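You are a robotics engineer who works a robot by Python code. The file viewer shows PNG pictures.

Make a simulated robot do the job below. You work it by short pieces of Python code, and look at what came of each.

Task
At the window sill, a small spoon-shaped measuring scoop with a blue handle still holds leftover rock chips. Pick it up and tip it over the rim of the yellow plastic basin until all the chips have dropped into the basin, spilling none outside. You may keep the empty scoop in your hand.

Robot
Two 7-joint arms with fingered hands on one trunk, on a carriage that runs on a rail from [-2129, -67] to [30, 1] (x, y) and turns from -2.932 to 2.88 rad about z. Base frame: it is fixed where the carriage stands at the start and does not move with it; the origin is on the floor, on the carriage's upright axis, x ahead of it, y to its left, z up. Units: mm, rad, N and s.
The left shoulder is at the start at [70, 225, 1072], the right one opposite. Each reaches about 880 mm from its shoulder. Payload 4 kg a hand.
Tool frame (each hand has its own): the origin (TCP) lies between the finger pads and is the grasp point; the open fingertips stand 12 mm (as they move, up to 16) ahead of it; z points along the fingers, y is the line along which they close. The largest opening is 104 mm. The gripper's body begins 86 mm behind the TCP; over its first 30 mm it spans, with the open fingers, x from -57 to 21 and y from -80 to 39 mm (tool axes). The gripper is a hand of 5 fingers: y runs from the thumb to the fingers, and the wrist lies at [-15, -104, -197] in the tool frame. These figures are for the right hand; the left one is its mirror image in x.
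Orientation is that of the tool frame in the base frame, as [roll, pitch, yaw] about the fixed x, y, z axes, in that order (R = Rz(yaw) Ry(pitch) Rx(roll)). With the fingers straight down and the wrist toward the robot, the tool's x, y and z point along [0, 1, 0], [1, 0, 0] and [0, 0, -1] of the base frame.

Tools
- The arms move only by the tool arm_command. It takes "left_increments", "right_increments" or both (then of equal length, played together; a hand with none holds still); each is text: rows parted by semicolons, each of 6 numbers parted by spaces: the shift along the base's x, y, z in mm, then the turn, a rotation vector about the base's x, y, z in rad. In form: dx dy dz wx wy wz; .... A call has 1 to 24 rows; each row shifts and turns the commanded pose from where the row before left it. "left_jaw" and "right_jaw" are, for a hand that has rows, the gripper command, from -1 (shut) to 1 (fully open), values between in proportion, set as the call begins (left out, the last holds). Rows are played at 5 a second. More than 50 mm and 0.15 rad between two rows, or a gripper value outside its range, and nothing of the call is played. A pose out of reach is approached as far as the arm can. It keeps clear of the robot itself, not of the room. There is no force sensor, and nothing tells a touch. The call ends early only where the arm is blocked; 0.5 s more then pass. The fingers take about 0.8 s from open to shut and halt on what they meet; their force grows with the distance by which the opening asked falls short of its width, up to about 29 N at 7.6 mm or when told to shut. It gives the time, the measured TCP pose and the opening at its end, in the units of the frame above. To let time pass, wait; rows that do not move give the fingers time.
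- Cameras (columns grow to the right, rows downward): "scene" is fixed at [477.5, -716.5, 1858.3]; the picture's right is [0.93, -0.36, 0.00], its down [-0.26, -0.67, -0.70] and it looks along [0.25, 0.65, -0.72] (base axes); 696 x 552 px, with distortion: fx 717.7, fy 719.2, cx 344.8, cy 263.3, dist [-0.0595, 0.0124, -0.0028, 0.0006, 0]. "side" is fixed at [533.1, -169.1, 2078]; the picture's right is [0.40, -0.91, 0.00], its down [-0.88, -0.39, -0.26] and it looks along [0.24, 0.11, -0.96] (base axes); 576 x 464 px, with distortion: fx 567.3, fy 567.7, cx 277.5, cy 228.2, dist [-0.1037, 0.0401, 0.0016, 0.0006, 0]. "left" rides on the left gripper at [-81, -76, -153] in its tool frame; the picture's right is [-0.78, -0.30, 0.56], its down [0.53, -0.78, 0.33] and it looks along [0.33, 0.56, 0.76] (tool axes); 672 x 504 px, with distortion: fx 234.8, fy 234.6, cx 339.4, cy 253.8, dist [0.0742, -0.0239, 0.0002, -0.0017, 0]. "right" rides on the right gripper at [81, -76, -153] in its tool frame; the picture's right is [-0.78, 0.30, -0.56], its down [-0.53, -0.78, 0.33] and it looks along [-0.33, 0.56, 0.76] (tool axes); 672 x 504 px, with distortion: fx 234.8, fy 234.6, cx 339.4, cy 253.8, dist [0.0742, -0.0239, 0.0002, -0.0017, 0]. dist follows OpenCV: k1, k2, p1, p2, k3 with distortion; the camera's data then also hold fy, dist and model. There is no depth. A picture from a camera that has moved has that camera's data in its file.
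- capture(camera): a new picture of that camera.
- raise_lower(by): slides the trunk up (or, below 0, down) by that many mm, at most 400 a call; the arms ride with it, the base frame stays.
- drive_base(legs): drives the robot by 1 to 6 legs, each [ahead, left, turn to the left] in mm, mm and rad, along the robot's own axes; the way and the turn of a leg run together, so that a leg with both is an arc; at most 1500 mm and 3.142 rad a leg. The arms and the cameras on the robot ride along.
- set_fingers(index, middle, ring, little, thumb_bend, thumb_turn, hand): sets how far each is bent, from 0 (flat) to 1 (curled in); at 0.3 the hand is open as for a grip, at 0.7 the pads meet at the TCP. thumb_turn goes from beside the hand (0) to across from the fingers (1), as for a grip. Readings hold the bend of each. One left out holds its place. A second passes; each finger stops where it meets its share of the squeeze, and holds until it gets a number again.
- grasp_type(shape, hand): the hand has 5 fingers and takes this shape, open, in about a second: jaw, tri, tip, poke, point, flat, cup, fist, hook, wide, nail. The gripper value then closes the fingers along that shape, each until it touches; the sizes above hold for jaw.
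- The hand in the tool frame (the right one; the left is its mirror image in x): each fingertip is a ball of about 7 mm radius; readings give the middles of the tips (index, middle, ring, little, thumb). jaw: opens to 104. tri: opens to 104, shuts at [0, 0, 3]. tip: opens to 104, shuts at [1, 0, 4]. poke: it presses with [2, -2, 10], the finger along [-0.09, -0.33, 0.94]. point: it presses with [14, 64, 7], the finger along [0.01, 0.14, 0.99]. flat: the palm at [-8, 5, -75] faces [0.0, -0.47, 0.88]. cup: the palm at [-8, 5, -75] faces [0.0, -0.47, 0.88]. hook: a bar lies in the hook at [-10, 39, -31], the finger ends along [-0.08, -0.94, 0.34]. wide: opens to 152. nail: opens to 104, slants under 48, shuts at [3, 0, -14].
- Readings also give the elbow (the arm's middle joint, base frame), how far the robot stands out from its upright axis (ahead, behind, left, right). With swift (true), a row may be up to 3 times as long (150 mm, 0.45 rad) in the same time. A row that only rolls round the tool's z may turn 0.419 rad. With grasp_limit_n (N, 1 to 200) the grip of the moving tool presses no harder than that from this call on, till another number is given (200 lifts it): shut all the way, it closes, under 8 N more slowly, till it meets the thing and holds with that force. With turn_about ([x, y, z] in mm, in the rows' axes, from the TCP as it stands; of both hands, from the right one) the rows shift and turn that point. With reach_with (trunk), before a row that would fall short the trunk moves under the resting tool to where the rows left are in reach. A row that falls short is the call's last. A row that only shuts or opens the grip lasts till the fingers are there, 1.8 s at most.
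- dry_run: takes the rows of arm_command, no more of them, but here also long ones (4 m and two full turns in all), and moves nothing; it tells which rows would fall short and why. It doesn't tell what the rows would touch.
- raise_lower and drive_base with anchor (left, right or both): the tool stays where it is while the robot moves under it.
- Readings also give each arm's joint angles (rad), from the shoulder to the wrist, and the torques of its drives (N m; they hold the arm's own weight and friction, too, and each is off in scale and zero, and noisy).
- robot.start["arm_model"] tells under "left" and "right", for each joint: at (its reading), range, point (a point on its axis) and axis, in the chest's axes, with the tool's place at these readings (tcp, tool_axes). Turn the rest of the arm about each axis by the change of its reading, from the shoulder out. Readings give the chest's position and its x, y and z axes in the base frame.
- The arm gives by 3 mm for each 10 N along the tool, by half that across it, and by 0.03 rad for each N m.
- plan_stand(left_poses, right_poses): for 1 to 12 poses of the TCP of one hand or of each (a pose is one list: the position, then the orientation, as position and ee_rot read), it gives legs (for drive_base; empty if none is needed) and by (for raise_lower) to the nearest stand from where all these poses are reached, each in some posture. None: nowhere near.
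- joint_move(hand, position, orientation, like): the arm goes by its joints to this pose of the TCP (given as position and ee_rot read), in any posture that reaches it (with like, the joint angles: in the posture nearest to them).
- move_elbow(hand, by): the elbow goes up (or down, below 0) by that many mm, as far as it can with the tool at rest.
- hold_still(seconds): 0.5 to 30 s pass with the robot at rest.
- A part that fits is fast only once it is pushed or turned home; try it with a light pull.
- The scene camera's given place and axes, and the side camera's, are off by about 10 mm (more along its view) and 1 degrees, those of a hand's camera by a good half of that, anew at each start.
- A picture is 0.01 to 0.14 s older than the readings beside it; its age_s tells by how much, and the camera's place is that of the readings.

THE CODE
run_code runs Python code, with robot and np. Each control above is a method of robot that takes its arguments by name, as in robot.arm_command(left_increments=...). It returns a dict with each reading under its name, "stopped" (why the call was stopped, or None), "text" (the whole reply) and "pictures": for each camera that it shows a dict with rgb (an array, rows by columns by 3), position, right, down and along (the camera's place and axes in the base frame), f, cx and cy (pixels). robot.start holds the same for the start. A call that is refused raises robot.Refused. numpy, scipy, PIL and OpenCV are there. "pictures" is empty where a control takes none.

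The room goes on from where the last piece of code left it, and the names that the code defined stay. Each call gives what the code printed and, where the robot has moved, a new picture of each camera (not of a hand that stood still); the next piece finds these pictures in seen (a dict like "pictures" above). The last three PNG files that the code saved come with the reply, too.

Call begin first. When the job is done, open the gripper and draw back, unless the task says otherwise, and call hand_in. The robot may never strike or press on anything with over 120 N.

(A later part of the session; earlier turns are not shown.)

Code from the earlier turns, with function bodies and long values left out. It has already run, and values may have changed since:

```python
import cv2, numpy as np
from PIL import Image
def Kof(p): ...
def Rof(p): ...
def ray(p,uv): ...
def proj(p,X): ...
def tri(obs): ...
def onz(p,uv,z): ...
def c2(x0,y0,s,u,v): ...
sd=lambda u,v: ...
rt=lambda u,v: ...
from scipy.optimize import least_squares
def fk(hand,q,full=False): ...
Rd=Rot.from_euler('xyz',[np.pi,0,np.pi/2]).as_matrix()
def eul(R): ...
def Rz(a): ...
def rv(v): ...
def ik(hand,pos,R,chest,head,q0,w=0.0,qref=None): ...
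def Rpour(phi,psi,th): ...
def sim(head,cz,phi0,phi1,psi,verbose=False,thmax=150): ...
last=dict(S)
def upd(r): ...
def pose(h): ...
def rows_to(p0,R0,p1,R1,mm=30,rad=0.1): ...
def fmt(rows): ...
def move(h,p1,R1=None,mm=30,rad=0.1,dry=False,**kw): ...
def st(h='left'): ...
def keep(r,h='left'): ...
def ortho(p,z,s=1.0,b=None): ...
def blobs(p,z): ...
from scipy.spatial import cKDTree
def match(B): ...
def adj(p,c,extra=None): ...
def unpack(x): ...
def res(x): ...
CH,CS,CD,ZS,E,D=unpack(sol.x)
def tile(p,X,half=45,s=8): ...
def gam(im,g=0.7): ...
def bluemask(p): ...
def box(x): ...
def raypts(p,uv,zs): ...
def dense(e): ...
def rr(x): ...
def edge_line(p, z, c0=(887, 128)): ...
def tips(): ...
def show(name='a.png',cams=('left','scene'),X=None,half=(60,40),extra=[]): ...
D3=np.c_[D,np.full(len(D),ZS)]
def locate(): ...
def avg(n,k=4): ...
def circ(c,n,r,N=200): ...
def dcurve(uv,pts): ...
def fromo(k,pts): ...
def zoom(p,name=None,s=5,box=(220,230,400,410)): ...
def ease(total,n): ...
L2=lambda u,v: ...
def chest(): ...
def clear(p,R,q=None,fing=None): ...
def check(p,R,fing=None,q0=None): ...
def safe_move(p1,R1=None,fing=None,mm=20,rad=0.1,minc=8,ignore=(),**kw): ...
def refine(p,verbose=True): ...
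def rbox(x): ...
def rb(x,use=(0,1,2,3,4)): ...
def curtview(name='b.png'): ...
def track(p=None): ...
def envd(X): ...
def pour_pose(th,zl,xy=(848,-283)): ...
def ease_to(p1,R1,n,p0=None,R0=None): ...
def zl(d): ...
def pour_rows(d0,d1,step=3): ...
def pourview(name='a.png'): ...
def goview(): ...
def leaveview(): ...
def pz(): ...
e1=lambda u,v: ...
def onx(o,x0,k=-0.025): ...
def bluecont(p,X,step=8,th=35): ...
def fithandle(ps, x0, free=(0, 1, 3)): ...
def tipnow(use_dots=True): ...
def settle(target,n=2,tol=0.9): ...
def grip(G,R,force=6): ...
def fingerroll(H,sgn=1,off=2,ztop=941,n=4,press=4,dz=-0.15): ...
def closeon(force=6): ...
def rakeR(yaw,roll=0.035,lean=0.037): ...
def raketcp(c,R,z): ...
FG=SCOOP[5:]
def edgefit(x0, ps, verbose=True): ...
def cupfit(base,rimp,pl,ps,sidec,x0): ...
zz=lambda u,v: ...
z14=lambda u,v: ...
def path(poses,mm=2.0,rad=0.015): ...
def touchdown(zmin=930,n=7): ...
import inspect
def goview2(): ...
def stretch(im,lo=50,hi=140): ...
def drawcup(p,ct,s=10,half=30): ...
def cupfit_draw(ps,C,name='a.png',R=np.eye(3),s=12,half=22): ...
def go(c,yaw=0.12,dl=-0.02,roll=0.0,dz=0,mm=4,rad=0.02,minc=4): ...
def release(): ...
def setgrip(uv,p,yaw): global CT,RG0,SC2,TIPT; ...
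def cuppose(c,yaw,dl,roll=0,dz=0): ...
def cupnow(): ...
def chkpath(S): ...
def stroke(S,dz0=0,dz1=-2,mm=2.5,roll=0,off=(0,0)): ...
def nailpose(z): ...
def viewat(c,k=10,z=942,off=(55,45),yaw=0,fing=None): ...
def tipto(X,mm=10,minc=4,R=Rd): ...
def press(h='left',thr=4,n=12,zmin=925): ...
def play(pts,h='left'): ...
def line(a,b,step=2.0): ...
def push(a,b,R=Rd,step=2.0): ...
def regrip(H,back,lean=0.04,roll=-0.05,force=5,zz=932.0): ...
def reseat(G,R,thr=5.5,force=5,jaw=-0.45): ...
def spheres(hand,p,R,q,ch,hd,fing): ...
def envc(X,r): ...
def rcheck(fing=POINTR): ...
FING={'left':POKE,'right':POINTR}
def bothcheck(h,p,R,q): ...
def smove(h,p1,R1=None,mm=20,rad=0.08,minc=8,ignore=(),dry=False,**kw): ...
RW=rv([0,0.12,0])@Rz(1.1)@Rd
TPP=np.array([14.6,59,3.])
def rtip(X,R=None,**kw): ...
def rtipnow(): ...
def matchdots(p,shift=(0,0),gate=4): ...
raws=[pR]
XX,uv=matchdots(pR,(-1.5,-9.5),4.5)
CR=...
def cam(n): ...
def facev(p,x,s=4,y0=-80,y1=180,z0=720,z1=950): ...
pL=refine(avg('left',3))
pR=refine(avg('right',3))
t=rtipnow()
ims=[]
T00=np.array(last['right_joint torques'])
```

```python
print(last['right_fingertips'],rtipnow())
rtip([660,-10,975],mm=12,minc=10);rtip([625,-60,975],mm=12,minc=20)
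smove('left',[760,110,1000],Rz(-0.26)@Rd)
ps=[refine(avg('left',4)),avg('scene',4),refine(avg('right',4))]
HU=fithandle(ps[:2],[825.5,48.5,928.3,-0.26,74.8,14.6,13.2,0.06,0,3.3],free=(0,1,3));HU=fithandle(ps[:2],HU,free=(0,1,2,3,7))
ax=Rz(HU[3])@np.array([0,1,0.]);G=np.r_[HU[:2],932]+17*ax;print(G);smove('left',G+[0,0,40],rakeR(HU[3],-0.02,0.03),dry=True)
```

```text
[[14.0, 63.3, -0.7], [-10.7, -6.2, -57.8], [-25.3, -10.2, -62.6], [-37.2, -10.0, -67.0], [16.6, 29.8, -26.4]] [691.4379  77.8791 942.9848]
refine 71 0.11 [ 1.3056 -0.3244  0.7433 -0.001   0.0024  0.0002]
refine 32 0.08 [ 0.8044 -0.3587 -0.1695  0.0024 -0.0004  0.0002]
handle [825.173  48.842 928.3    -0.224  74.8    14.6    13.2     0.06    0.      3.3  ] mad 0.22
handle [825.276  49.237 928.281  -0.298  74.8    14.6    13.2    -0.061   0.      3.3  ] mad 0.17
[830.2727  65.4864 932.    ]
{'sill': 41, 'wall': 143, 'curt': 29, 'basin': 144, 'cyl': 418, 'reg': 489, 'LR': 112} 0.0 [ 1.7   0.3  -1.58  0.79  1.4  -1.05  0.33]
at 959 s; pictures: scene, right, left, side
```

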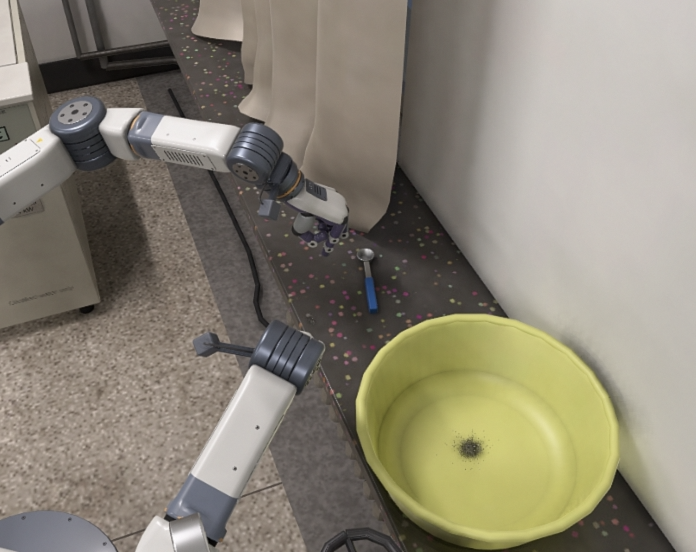

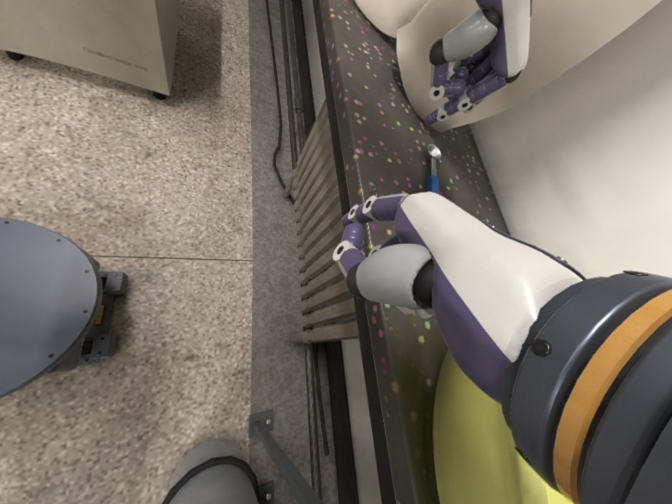

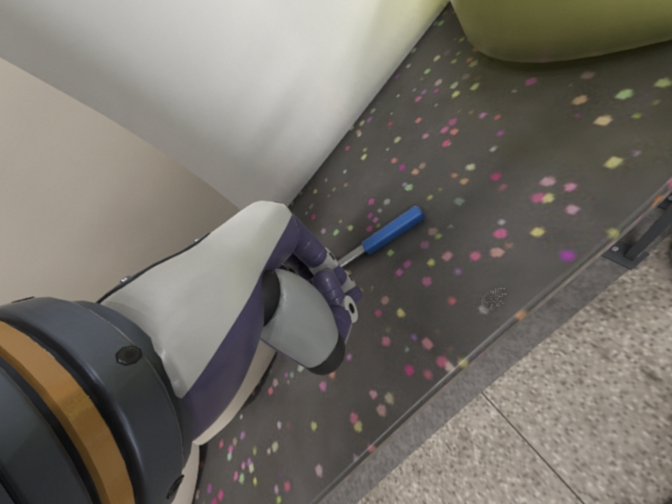

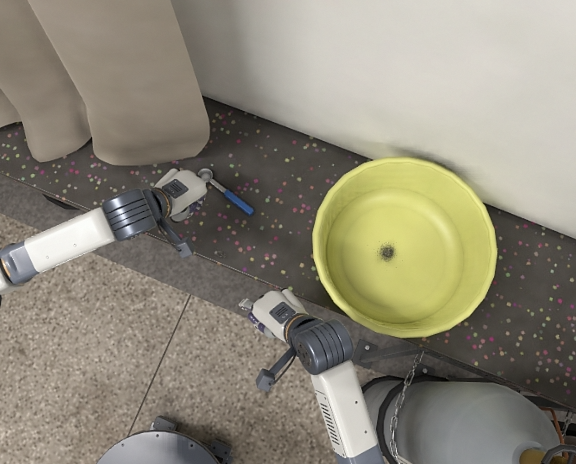

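```python
TPP=np.array([14,63,0.])
HU[:4]=[825.2,49,928.3,-0.26];ax=Rz(HU[3])@np.array([0,1,0.]);G=np.r_[HU[:2],932]+17*ax;RG=rakeR(HU[3],-0.02,0.03)
smove('left',G+[-10,-10,50],RG,mm=15)
upd(robot.grasp_type(shape='tri',hand='left'));FING['left']=FG
upd(robot.arm_command(left_increments='0 0 0 0 0 0;0 0 0 0 0 0',left_jaw=-0.35,grasp_limit_n=4))
smove('left',G+[0,0,25],RG,mm=10);smove('left',G+[0,0,8],RG,mm=5,ignore=('sill',));settle(G+[0,0,5],1)
zoom(avg('left',3),'a.png')
def seat(G,thr=5.0,force=5):
    upd(robot.arm_command(left_increments='0 0 0 0 0 0;0 0 0 0 0 0',left_jaw=-0.45,grasp_limit_n=4))
    t=locate();t=(t+pose('left')[0])/2;d=np.r_[G[:2]-t[:2],0]
    upd(robot.arm_command(left_increments=fmt([np.r_[d/2,0,0,0]]*2)))
    T0=np.array(last['left_joint torques'])
    for k in range(12):
        upd(robot.arm_command(left_increments=fmt([np.r_[0,0,-0.5,0,0,0]]*2)));dT=np.array(last['left_joint torques'])-T0;print(last['left_position'],dT.round(1),tips()[[0,1,4],2].round(1))
        if last['left_position'][2]<930.0 or dT[0]+dT[2]<-thr: break
    closeon(force)
    for k in range(5):
        if last['left_grip_width']<15.5: break
        upd(robot.arm_command(left_increments=fmt([np.r_[0,0,0.3,0,0,0]]*2+[np.zeros(6)]*3)));print(last['left_position'],last['left_grip_width'])
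seat(G)
zoom(avg('left',3),'b.png')
```

```text
n 58 rms 0.15 tcp by dots [826.9963  67.2307 938.27  ] reading [826.4  66.4 938.2] drot [0.0016 0.0023 0.0001]
n 59 rms 0.25 tcp by dots [829.3242  65.5048 938.7201] reading [829.4  65.4 937.5] drot [0.0002 0.0012 0.0013]
[831.8, 64.1, 935.6] [ 0.5  0.3  0.2 -0.  -0.  -0.   0.1] [931.7 931.9 931.8]
[831.7, 64.1, 935.6] [ 0.9  0.6  0.   0.4  0.  -0.   0. ] [931.7 931.9 931.8]
[832.2, 63.2, 934.7] [ 0.2  0.8  0.   0.3 -0.   0.1  0.1] [930.8 931.  930.9]
[831.0, 65.5, 932.6] [ 0.3 -0.   0.   0.1 -0.  -0.   0. ] [928.7 928.9 928.8]
[830.0, 64.7, 933.3] [ 0.6  0.9 -0.2  0.4 -0.1 -0.1  0.1] [929.4 929.6 929.5]
[830.4, 64.6, 933.2] [-1.1 -0.1  0.   0.   0.1 -0.1  0. ] [929.3 929.5 929.6]
[829.7, 64.4, 933.7] [-2.2 -0.  -1.   0.6  0.2 -0.4  0. ] [929.8 930.  930.3]
[829.7, 64.5, 933.4] [-2.2  0.1 -0.8  0.5  0.2 -0.2  0. ] [929.5 929.7 930. ]
[830.2, 66.5, 932.1] [-3.   0.1 -1.2  0.4  0.3 -0.4  0. ] [928.2 928.4 928.7]
[830.6, 66.6, 932.3] [-4.  -0.8 -1.7  0.5  0.4 -0.4  0. ] [928.4 928.6 928.9]
grip [828.4, 63.9, 930.3] 21.6 [[-8.8, 14.6, 3.6], [8.5, 15.9, 3.1], [24.7, -4.9, -63.9], [36.1, -4.6, -69.1], [0.3, -12.4, 2.1]]
[828.4, 63.8, 930.7] 17.4
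[829.0, 64.7, 932.0] 15.4
at 986 s; pictures: scene, left, side, a.png, b.png
```

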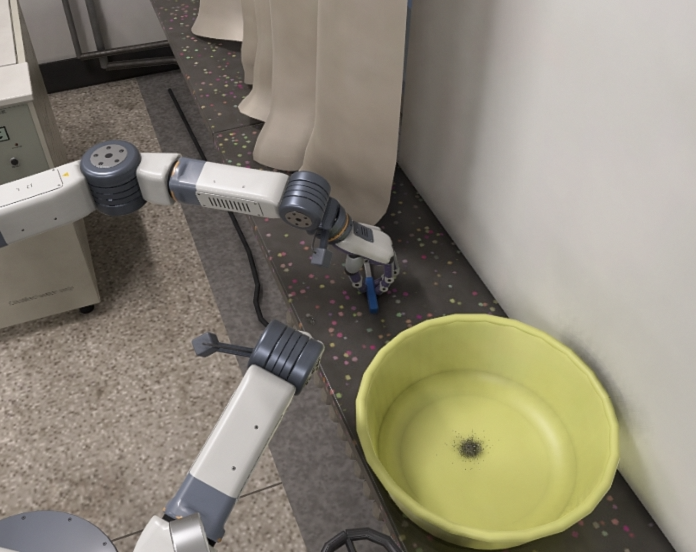

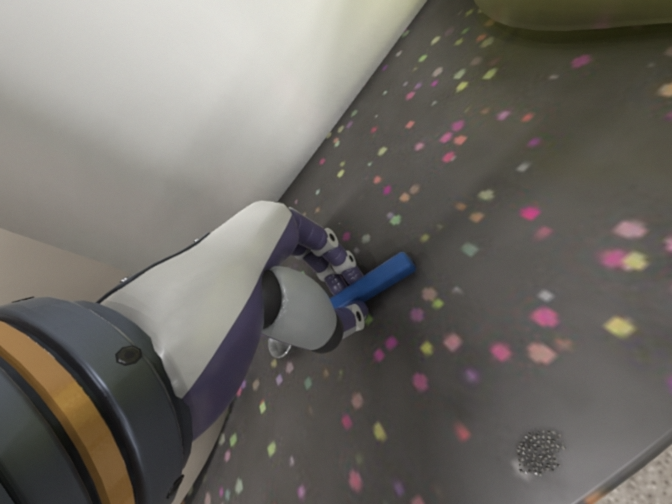

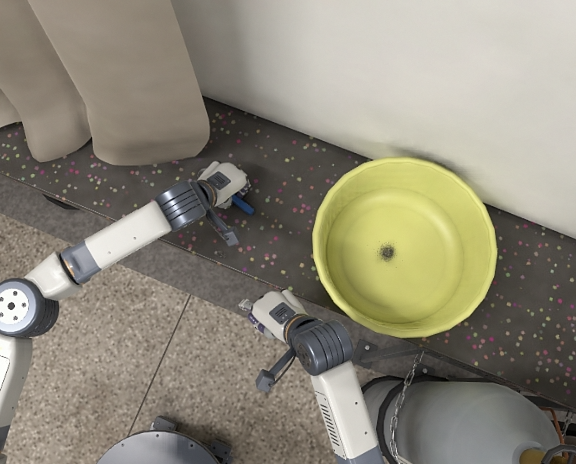

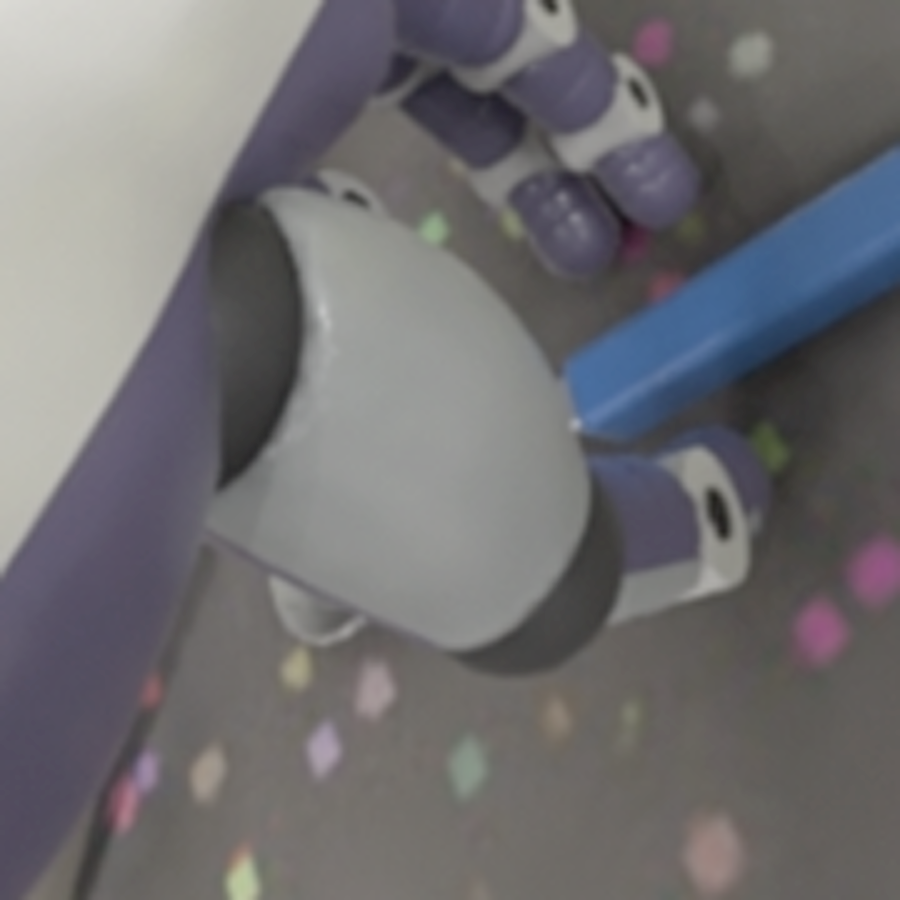

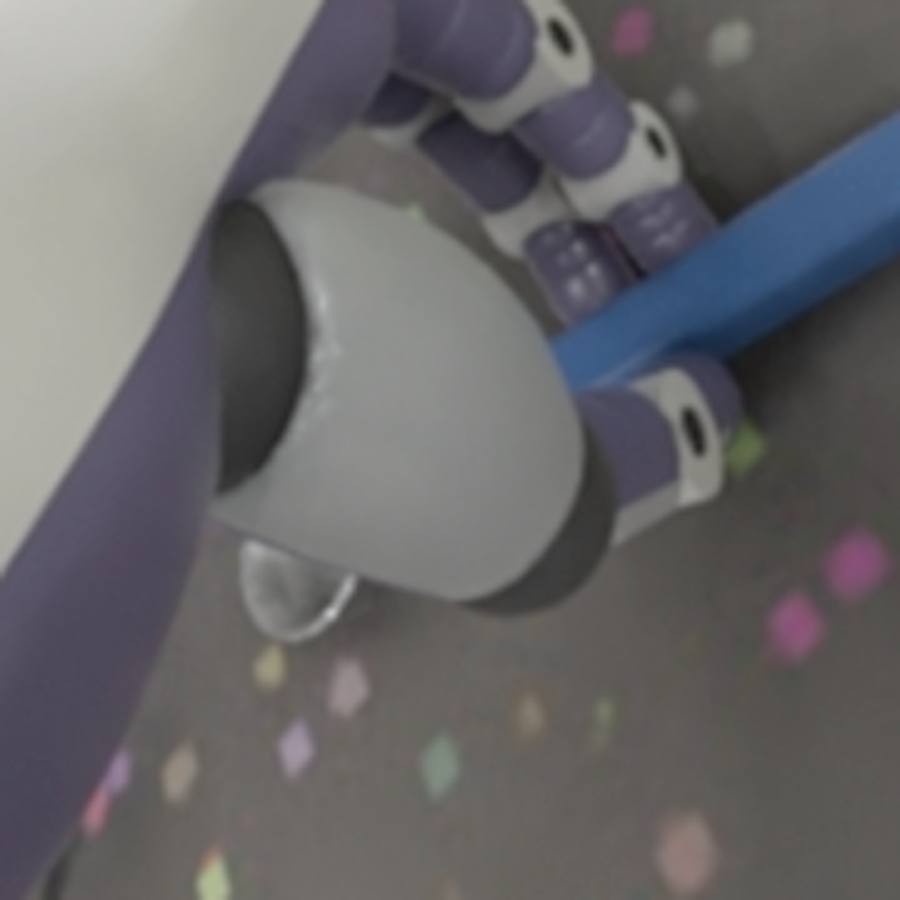

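```python
def track(p=None):
    p=p or avg('left',2);im=p['rgb'].astype(np.float32)
    w=np.clip((bluemask(p)-20)/20,0,1)*np.clip((im[...,1]-im[...,0]-4)/8,0,1);w[:225]=0;w[345:]=0;w[:,:315]=0;w[:,440:]=0
    yy,xx=np.mgrid[:504,:672];e=w*(xx>390)
    o=[(w*xx).sum()/w.sum(),(w*yy).sum()/w.sum(),w.sum(),(e*xx).sum()/e.sum(),(e*yy).sum()/e.sum(),e.sum()]
    print('t',last['clock'],'z',last['left_position'][2],'w',last['left_grip_width'],'blue',np.round(o,1),np.array(last['left_fingertips'])[[0,1,4],1]);return p
ims=[zoom(track(),s=4,box=(250,240,420,380))]
upd(robot.arm_command(left_increments=fmt([np.r_[0,0,1.2,0,0,0]]*8)));track()
for k,sec in enumerate((3,12,30,30)):
    upd(robot.hold_still(seconds=sec));p=track()
    if k in(0,3): ims.append(zoom(p,s=4,box=(250,240,420,380)))
Image.fromarray(np.hstack(ims)).save('a.png')
```

```text
t 986.4 z 932.0 w 15.4 blue [ 374.8  280.4 1703.5  400.3  266.7  495.4] [ 13.6  12.8 -13.2]
t 988.4 z 939.2 w 13.9 blue [ 375.2  281.3 1770.5  400.8  268.5  528.1] [ 13.2  14.1 -12.7]
t 991.4 z 939.1 w 13.5 blue [ 375.5  280.7 1720.8  400.6  267.7  516.5] [ 13.2  14.1 -11.9]
t 1003.4 z 939.1 w 11.7 blue [ 376.3  280.1 1739.7  400.7  267.2  536.4] [ 12.9  12.5 -11.6]
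t 1033.4 z 939.1 w 10.3 blue [ 376.5  280.9 1701.   400.9  268.8  534.2] [ 13.1  13.1 -11.3]
t 1063.4 z 939.1 w 11.3 blue [ 376.3  281.3 1712.9  401.   269.   534.9] [ 13.1  13.6 -11.3]
at 1063 s; pictures: scene, left, side
```

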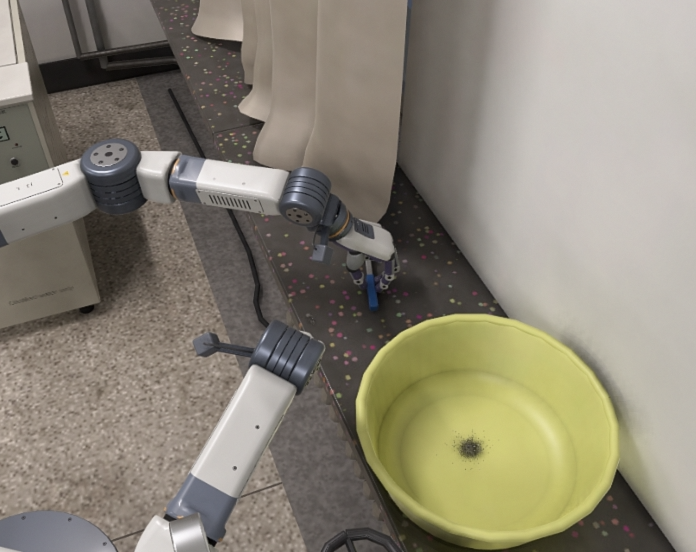

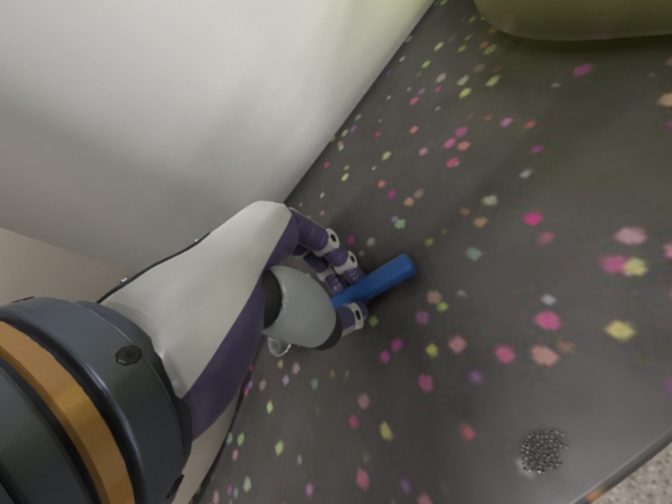

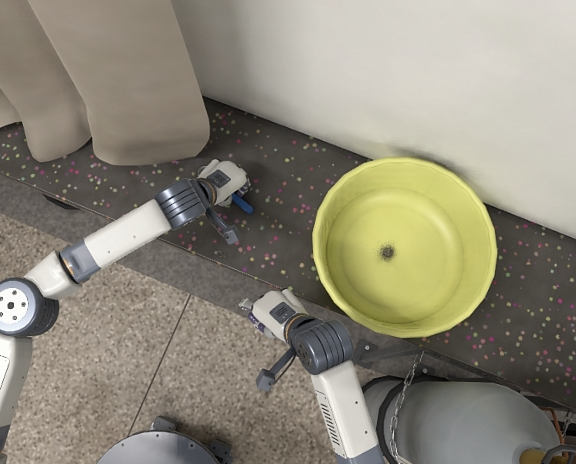

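```python
Image.fromarray(np.hstack(ims)).save('c.png')
pL=refine(avg('left',6));pR=refine(avg('right',6));pD=avg('side',6)
pp,RR=pose('left');C=pp+RR@np.array([74.5,0,-2])
Image.fromarray(np.hstack([gam(tile(p,C,30,10)[0]) for p in (pL,pR,pD)])).save('b.png');print(C)
```

```text
refine 58 0.15 [ 0.3565 -0.5125 -0.4459  0.0005  0.0001  0.0009]
refine 27 0.1 [ 0.6705 -0.6279 -0.7607  0.0016  0.0012  0.0016]
[849.7674 136.1263 943.2588]
at 1063 s; pictures: b.png
```

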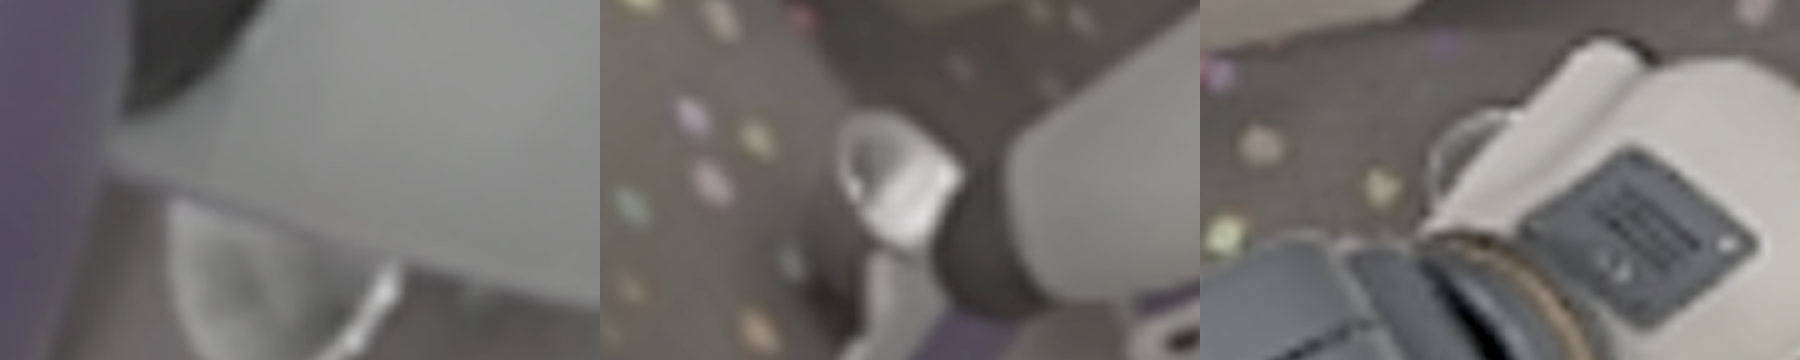

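```python
def rimpts(x,r=16.2,n=180):
    a=np.linspace(0,2*np.pi,n);return x[:3]+np.c_[r*np.cos(a),r*np.sin(a),0*a]@rv([x[3],x[4],0]).T
def fitrim(views,x0):
    def f(x):
        o=[]
        for p,uv in views:
            c=proj(p,rimpts(x)).astype(np.float32);o+=[cv2.pointPolygonTest(c,(float(a),float(b)),True) for a,b in uv]
        return np.array(o)
    st_=np.array([.3,.3,.3,.02,.02]);s=least_squares(f,x0,x_scale=st_,jac=lambda y:np.array([(f(y+d)-f(y-d))/(2*d.sum()) for d in np.diag(st_)]).T)
    print('rim',s.x.round(3),'rms',np.std(s.fun).round(2));return s.x
def un(p,pts,C,half,s,offx):
    _,(x0,y0,_s)=tile(p,C,half,s);return (np.array(pts,float)-[offx,0]-(s-1)/2)/s+[x0,y0]
V=[(pL,un(pL,[(170,205),(170,240),(185,300),(210,350),(345,358),(378,312),(400,272)],C,30,10,0)),
   (pR,un(pR,[(845,130),(870,110),(905,120),(940,150),(962,180),(945,222),(915,248),(875,232),(848,192),(838,160)],C,30,10,600)),
   (pD,un(pD,[(1429,170),(1445,133),(1480,111),(1510,109),(1436,205)],C,30,10,1200))]
xr=fitrim(V,np.r_[C,0,0])
def drawrim(ps,x,half=30,s=10):
    o=[]
    for p in ps:
        im,(x0,y0,s)=tile(p,x[:3],half,s);im=gam(im).copy()
        for u,v in (proj(p,rimpts(x,n=40))-[x0,y0])*s+(s-1)/2: cv2.circle(im,(int(u),int(v)),1,(255,0,0),-1)
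        o.append(im)
    return np.hstack(o)
Image.fromarray(drawrim((pL,pR,pD),xr)).save('b.png');Image.fromarray(np.hstack([ims[0],ims[2]])).save('a.png')
print('tool',RR.T@(xr[:3]-pp),'normal tool',RR.T@rv([xr[3],xr[4],0])@[0,0,1])
```

```text
rim [852.923 139.697 940.566   0.011   0.011] rms 0.75
tool [78.6818  2.0621  0.8668] normal tool [ 0.0208  0.0377 -0.9991]
at 1063 s; pictures: b.png, a.png
```

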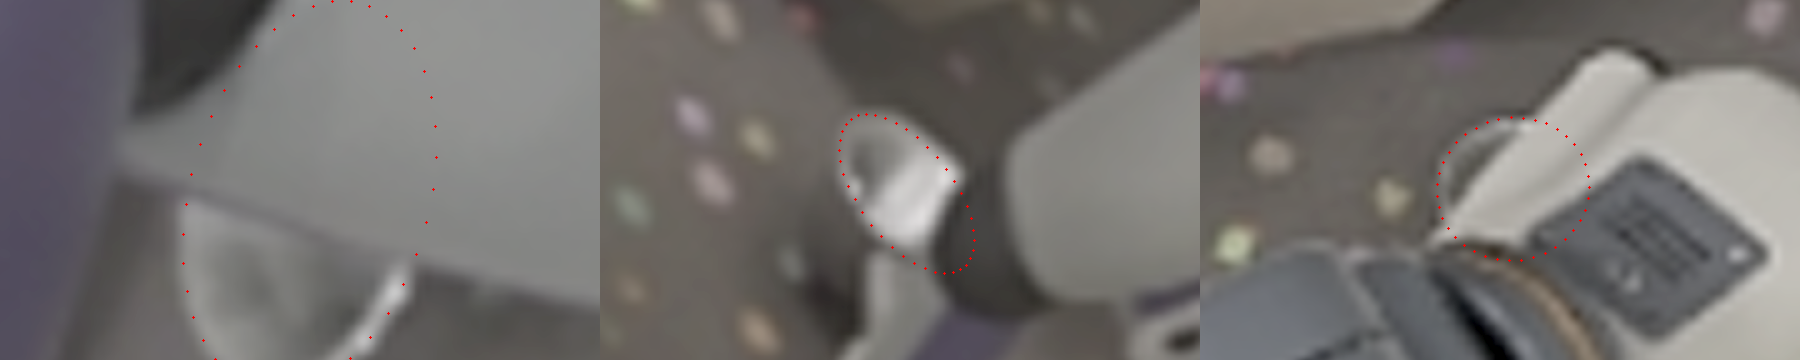

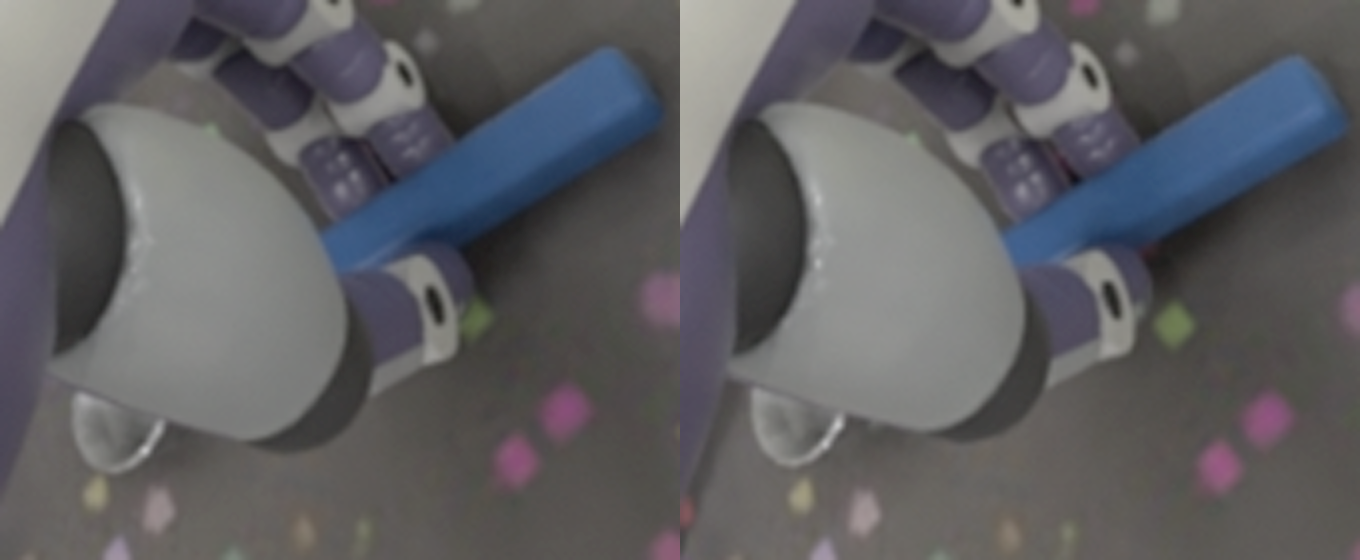

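```python
CU=RR.T@(xr[:3]-pp);RU0=Rz(0.26)@RR
FING['left']=np.vstack([FG,[[-20,0,3,9],[-48,0,3,9]]])
def cup(c,yaw,**kw):
    R=Rz(yaw)@RU0;return smove('left',np.array(c,float)-R@CU,R,**kw)
def cupat():
    p,R=pose('left');return p+R@CU
cup([848,130,962],-0.26,mm=5,ignore=('sill',));track()
cup([815,85,965],-0.9,mm=10,rad=0.06);track()
cup([800,75,965],-1.4,mm=10,rad=0.06);track()
upd(robot.hold_still(seconds=20));track()
cup([720,70,965],-1.8,dry=True)
```

```text
t 1064.8 z 959.6 w 11.4 blue [ 376.3  280.9 1758.   401.   268.3  547. ] [ 12.5  13.  -11.3]
t 1067.3 z 963.6 w 11.4 blue [ 379.3  279.4 1640.7  401.3  268.3  545.5] [ 12.5  13.  -11.3]
t 1069.6 z 964.7 w 11.4 blue [ 376.8  280.5 1821.3  401.2  267.9  573.1] [ 12.5  13.  -11.3]
t 1089.6 z 964.5 w 11.7 blue [ 376.7  280.2 1823.3  401.1  267.8  570.3] [ 13.4  14.1 -11.3]
{'sill': 31, 'wall': 257, 'curt': 52, 'basin': 168, 'cyl': 455, 'reg': 552, 'LR': 91} 0.0 [ 1.47  0.62 -1.22  1.24  1.98 -1.48 -1.08]
at 1090 s; pictures: scene, left, side
```

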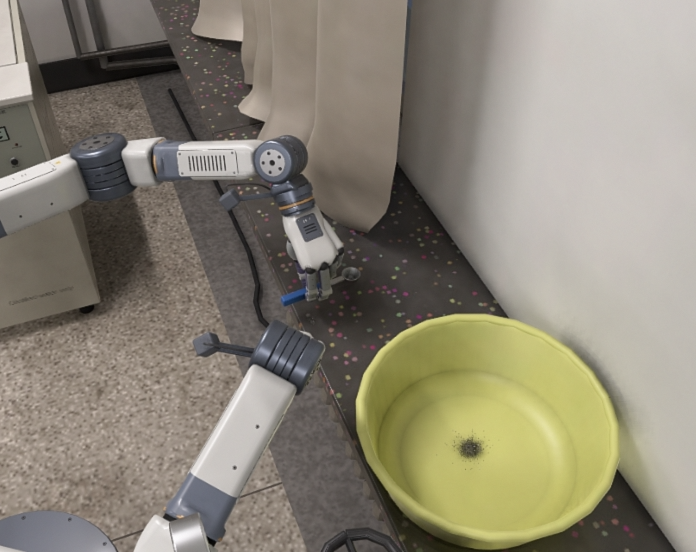

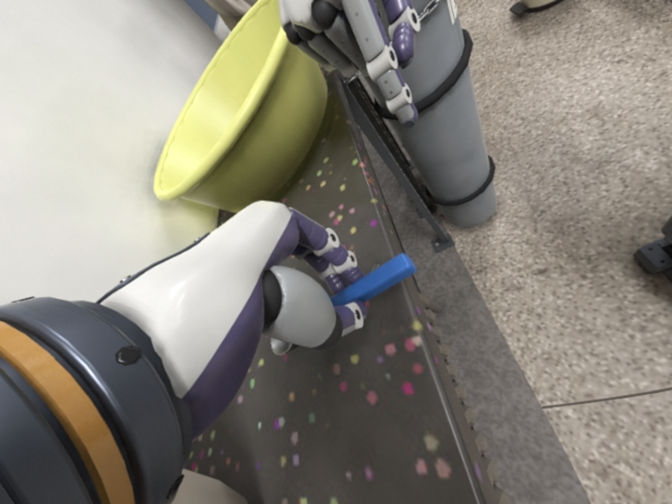

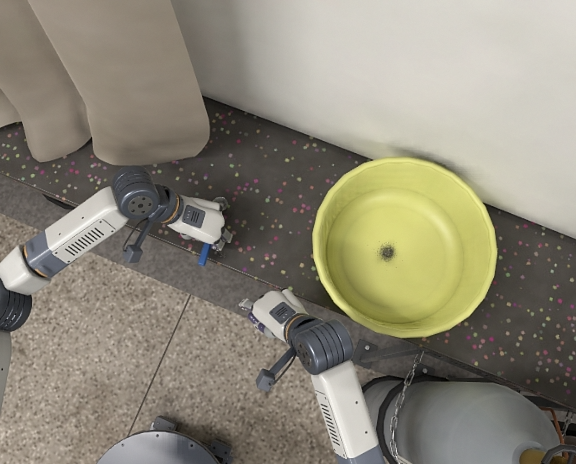

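```python
PSI=-1.8
cup([730,70,965],PSI,mm=10,rad=0.06);cup([655,55,960],PSI,mm=10)
cup([655,42,900],PSI,mm=8);cup([660,37,879],PSI,mm=5);track();print(cupat())
rtip([680,-20,965],mm=12);rtip([730,36,945],mm=10)
pR=refine(avg('right',4));pL=avg('left',3);pD=avg('side',3);pS=avg('scene',3)
xr=np.r_[cupat(),0,0]
Image.fromarray(drawrim((pR,pL,pS),xr)).save('a.png');print(cupat(),rtipnow())
```

```text
t 1097.0 z 876.4 w 12.2 blue [ 375.6  280.4 1776.4  400.7  267.5  528.9] [ 13.4  14.2 -12.5]
[660.4493  37.4884 877.483 ]
refine 34 0.23 [-0.0527 -1.3699 -0.6905  0.0032  0.0025  0.0021]
[660.5498  37.5899 877.6788] [730.892   35.7153 945.0301]
at 1101 s; pictures: scene, right, left, side, a.png
```

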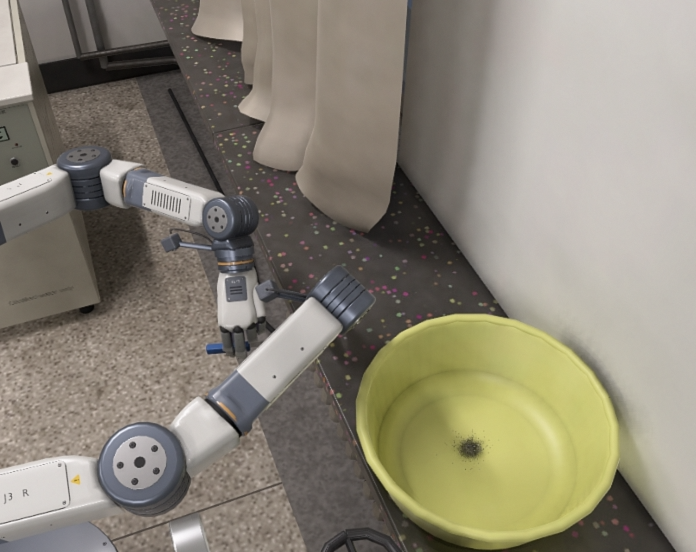

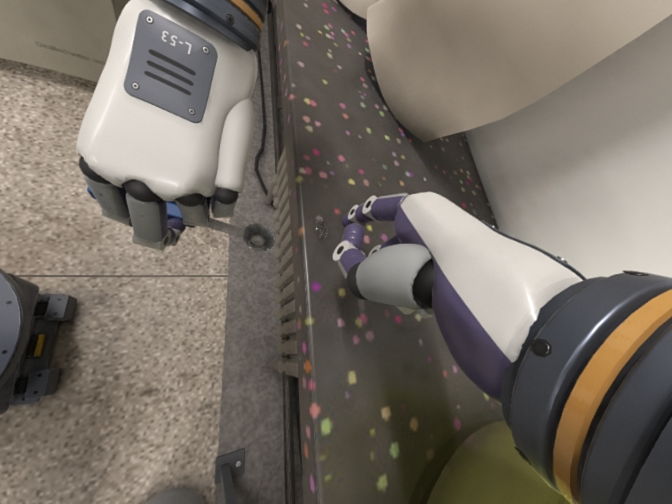

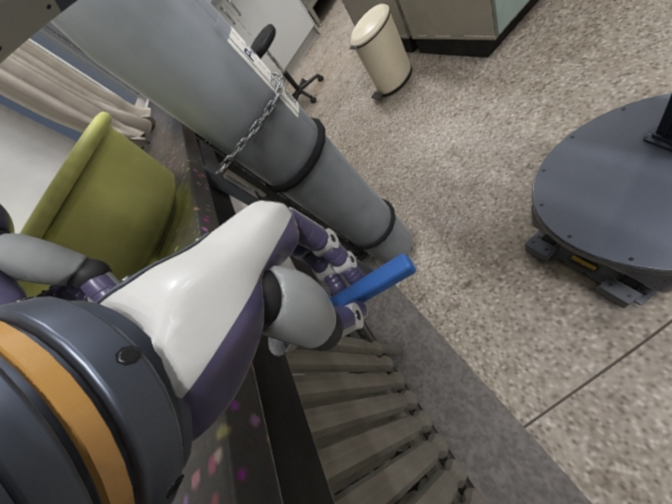

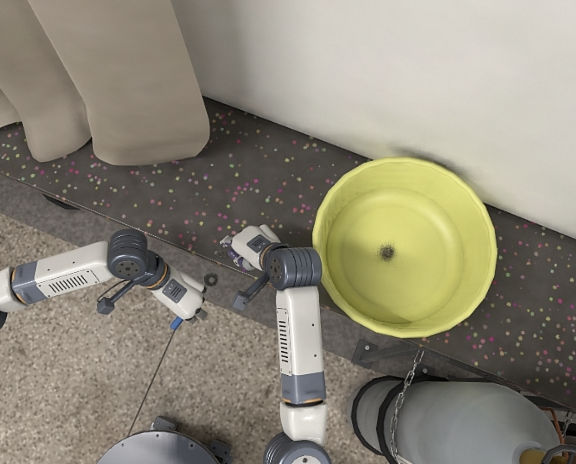

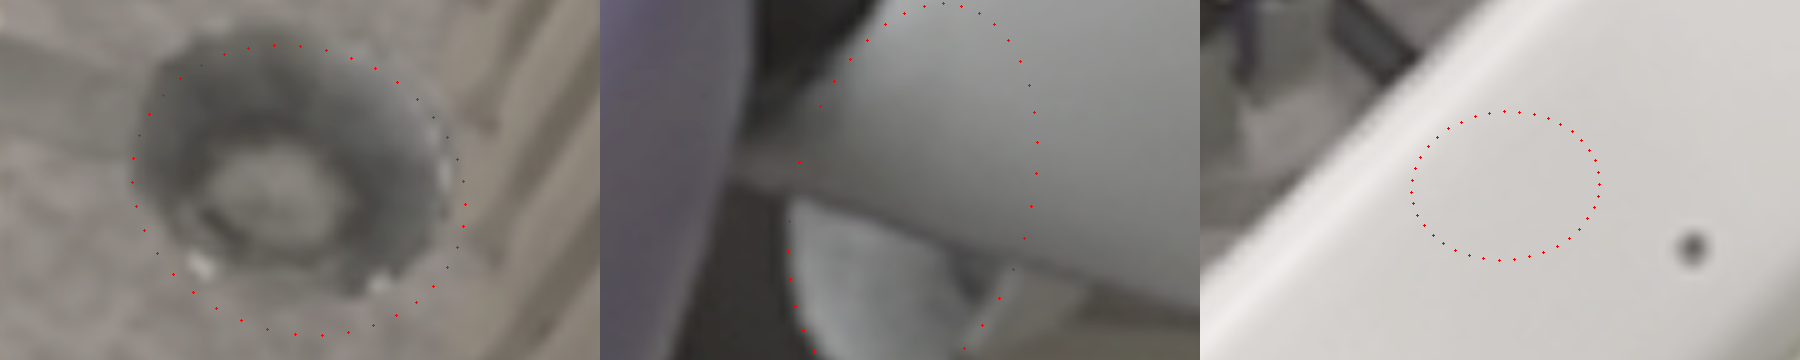

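```python
C=cupat();pD=avg('side',8)
Image.fromarray(np.hstack([drawrim((pD,),xr,half=20,s=15),drawrim((pR,),xr,half=30,s=10)])).save('a.png')
V=[(pR,un(pR,[(128,150),(160,62),(240,28),(340,45),(420,105),(450,175),(432,255),(375,290),(200,268),(150,215)],C,30,10,0)),
   (pL,un(pL,[(790,205),(792,280),(812,350),(968,350),(1003,290)],C,30,10,600))]
x2=fitrim(V,np.r_[C,0,0])
```

```text
rim [659.231  39.122 880.376  -0.096   0.106] rms 0.28
at 1101 s; pictures: a.png
```

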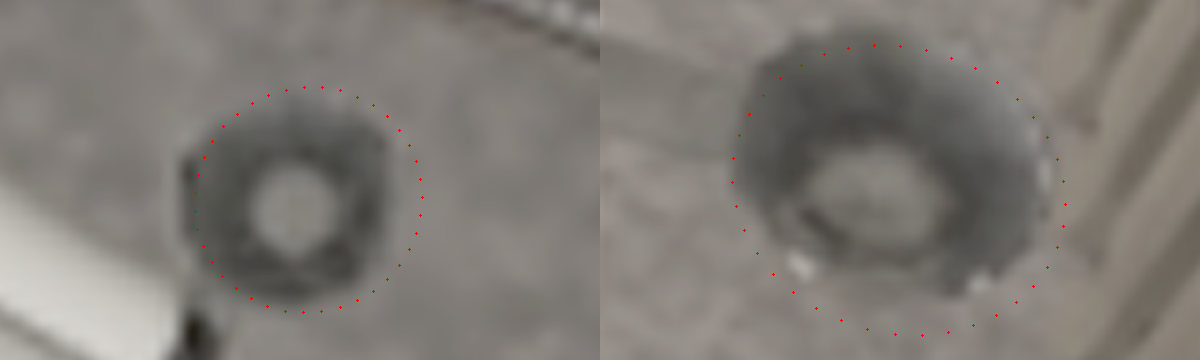

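```python
OFF=np.array([-1.6,2.0,1.5])
cup(np.array([676,36.5,880])-OFF,PSI,mm=3);print(cupat()+OFF)
cup(np.array([684,36.5,880])-OFF,PSI,mm=2);print(cupat()+OFF);track()
rtip([724,35,934],mm=4,ignore=('sill',));print(rtipnow())
def look(k=8,s=9):
    p=refine(avg('right',k),False);C=cupat()+OFF
    a=stretch(ortho(p,920.7,s,(675,735,5,70)),20,140)
    b=stretch(ortho(p,C[2]-12,s,(655,715,5,70)),20,170)
    return p,np.hstack([a,b])
pR,im=look();Image.fromarray(im).save('a.png')
Image.fromarray(drawrim((pR,avg('side',4)),np.r_[cupat()+OFF,0,0])).save('b.png')
```

```text
[674.7957  36.3392 881.5697]
[685.6175  35.9597 880.7552]
t 1103.4 z 877.4 w 12.0 blue [ 375.8  280.2 1793.2  400.6  267.3  534.9] [ 13.4  13.9 -12.5]
[722.9945  36.014  934.4016]
at 1104 s; pictures: scene, right, left, side, a.png, b.png
```

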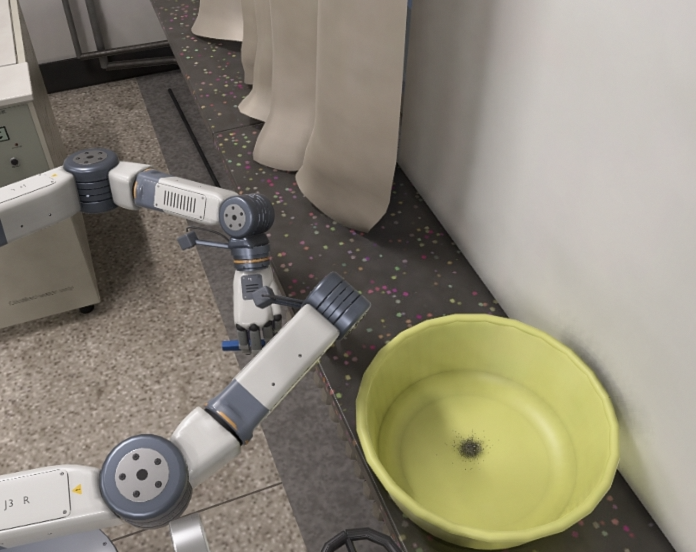

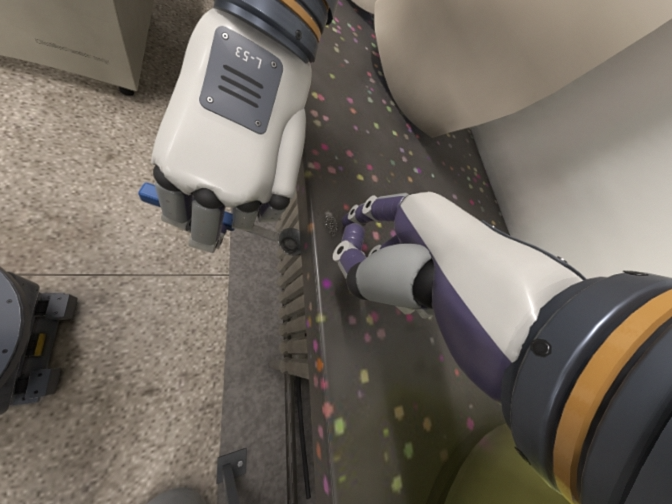

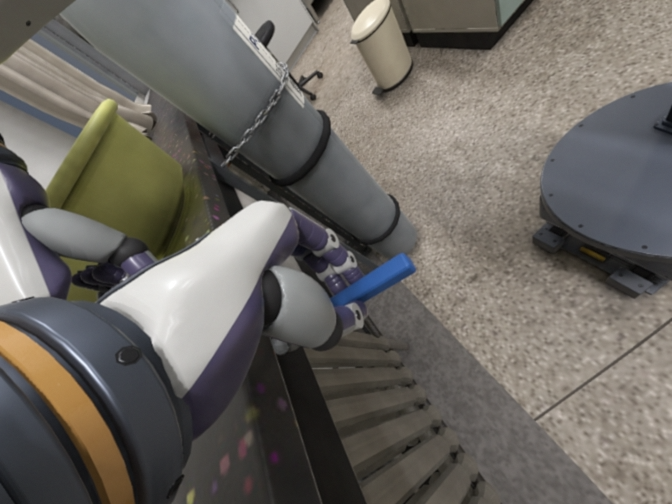

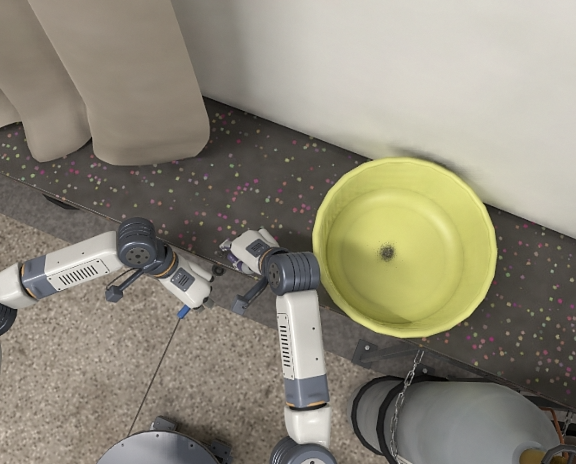

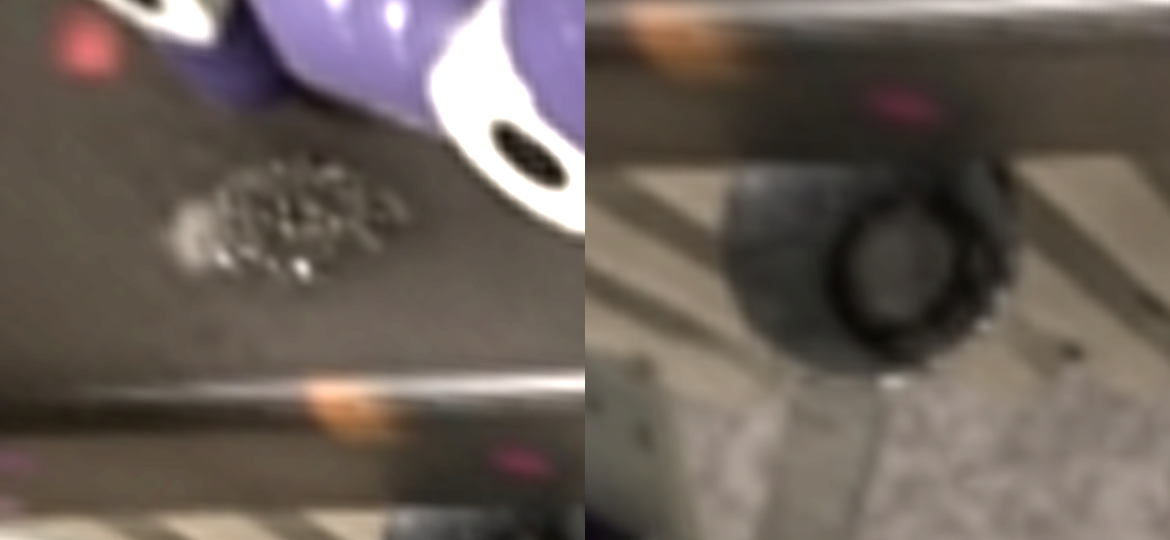

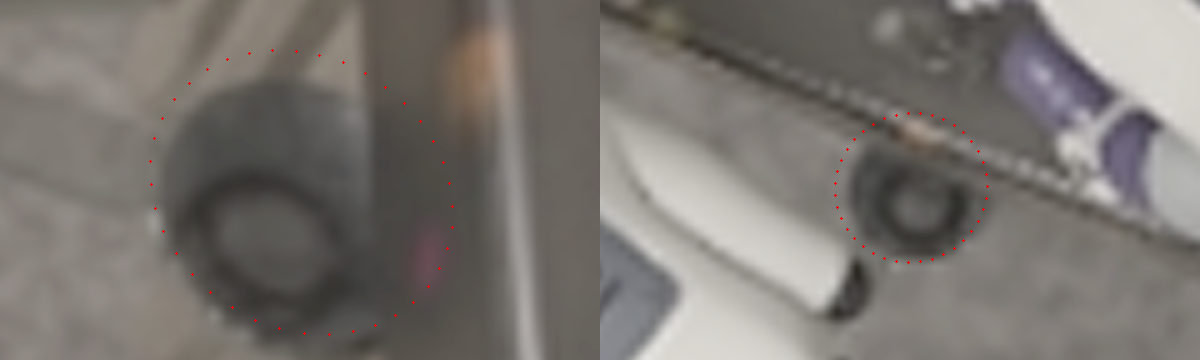

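```python
upd(robot.arm_command(left_increments=fmt([np.r_[-0.5,0.9,0,0,0,0]]*3)))
upd(robot.arm_command(right_increments=fmt([np.r_[0.5,0,-1.3,0,0,0]]*3)))
T00=np.array(last['right_joint torques'])
press('right',thr=2.4,zmin=923.5)
ims=[look()[1]]
for k in range(2):
    upd(robot.arm_command(right_increments=fmt([np.r_[-1,0,0,0,0,0]]*6)));print(rtipnow().round(1),(last['right_joint torques']-T00).round(1),last['right_fingertips'][0])
    ims.append(look()[1])
Image.fromarray(np.vstack(ims)).save('a.png')
```

```text
[725.   34.6 930.3] [-0.4  0.5 -0.2  0.7 -0.1  0.1  0. ]
[725.4  35.1 928.3] [-0.1  0.6 -0.2  0.8 -0.   0.1  0. ]
[725.5  35.  928.3] [ 0.5  0.4 -0.1  0.4  0.   0.   0. ]
[725.3  35.  927.9] [-0.2  0.6 -0.2  0.8 -0.   0.1 -0. ]
[725.6  33.6 926.8] [-0.7  0.6 -0.1  0.7 -0.1  0.  -0. ]
[725.5  33.7 925. ] [-1.6  0.3 -0.7  0.  -0.2 -0.1 -0. ]
[725.3  32.4 925.6] [-2.8  0.6 -1.4  0.3 -0.4 -0.2  0. ]
[721.8  32.  925.5] [-2.3  0.2 -1.   0.2 -0.2 -0.6 -0. ] [13.6, 61.3, 0.5]
[713.   32.8 925.7] [-3.8  0.1 -1.   0.8 -0.2 -0.6 -0. ] [14.5, 63.0, 0.3]
at 1115 s; pictures: scene, right, side, a.png
```

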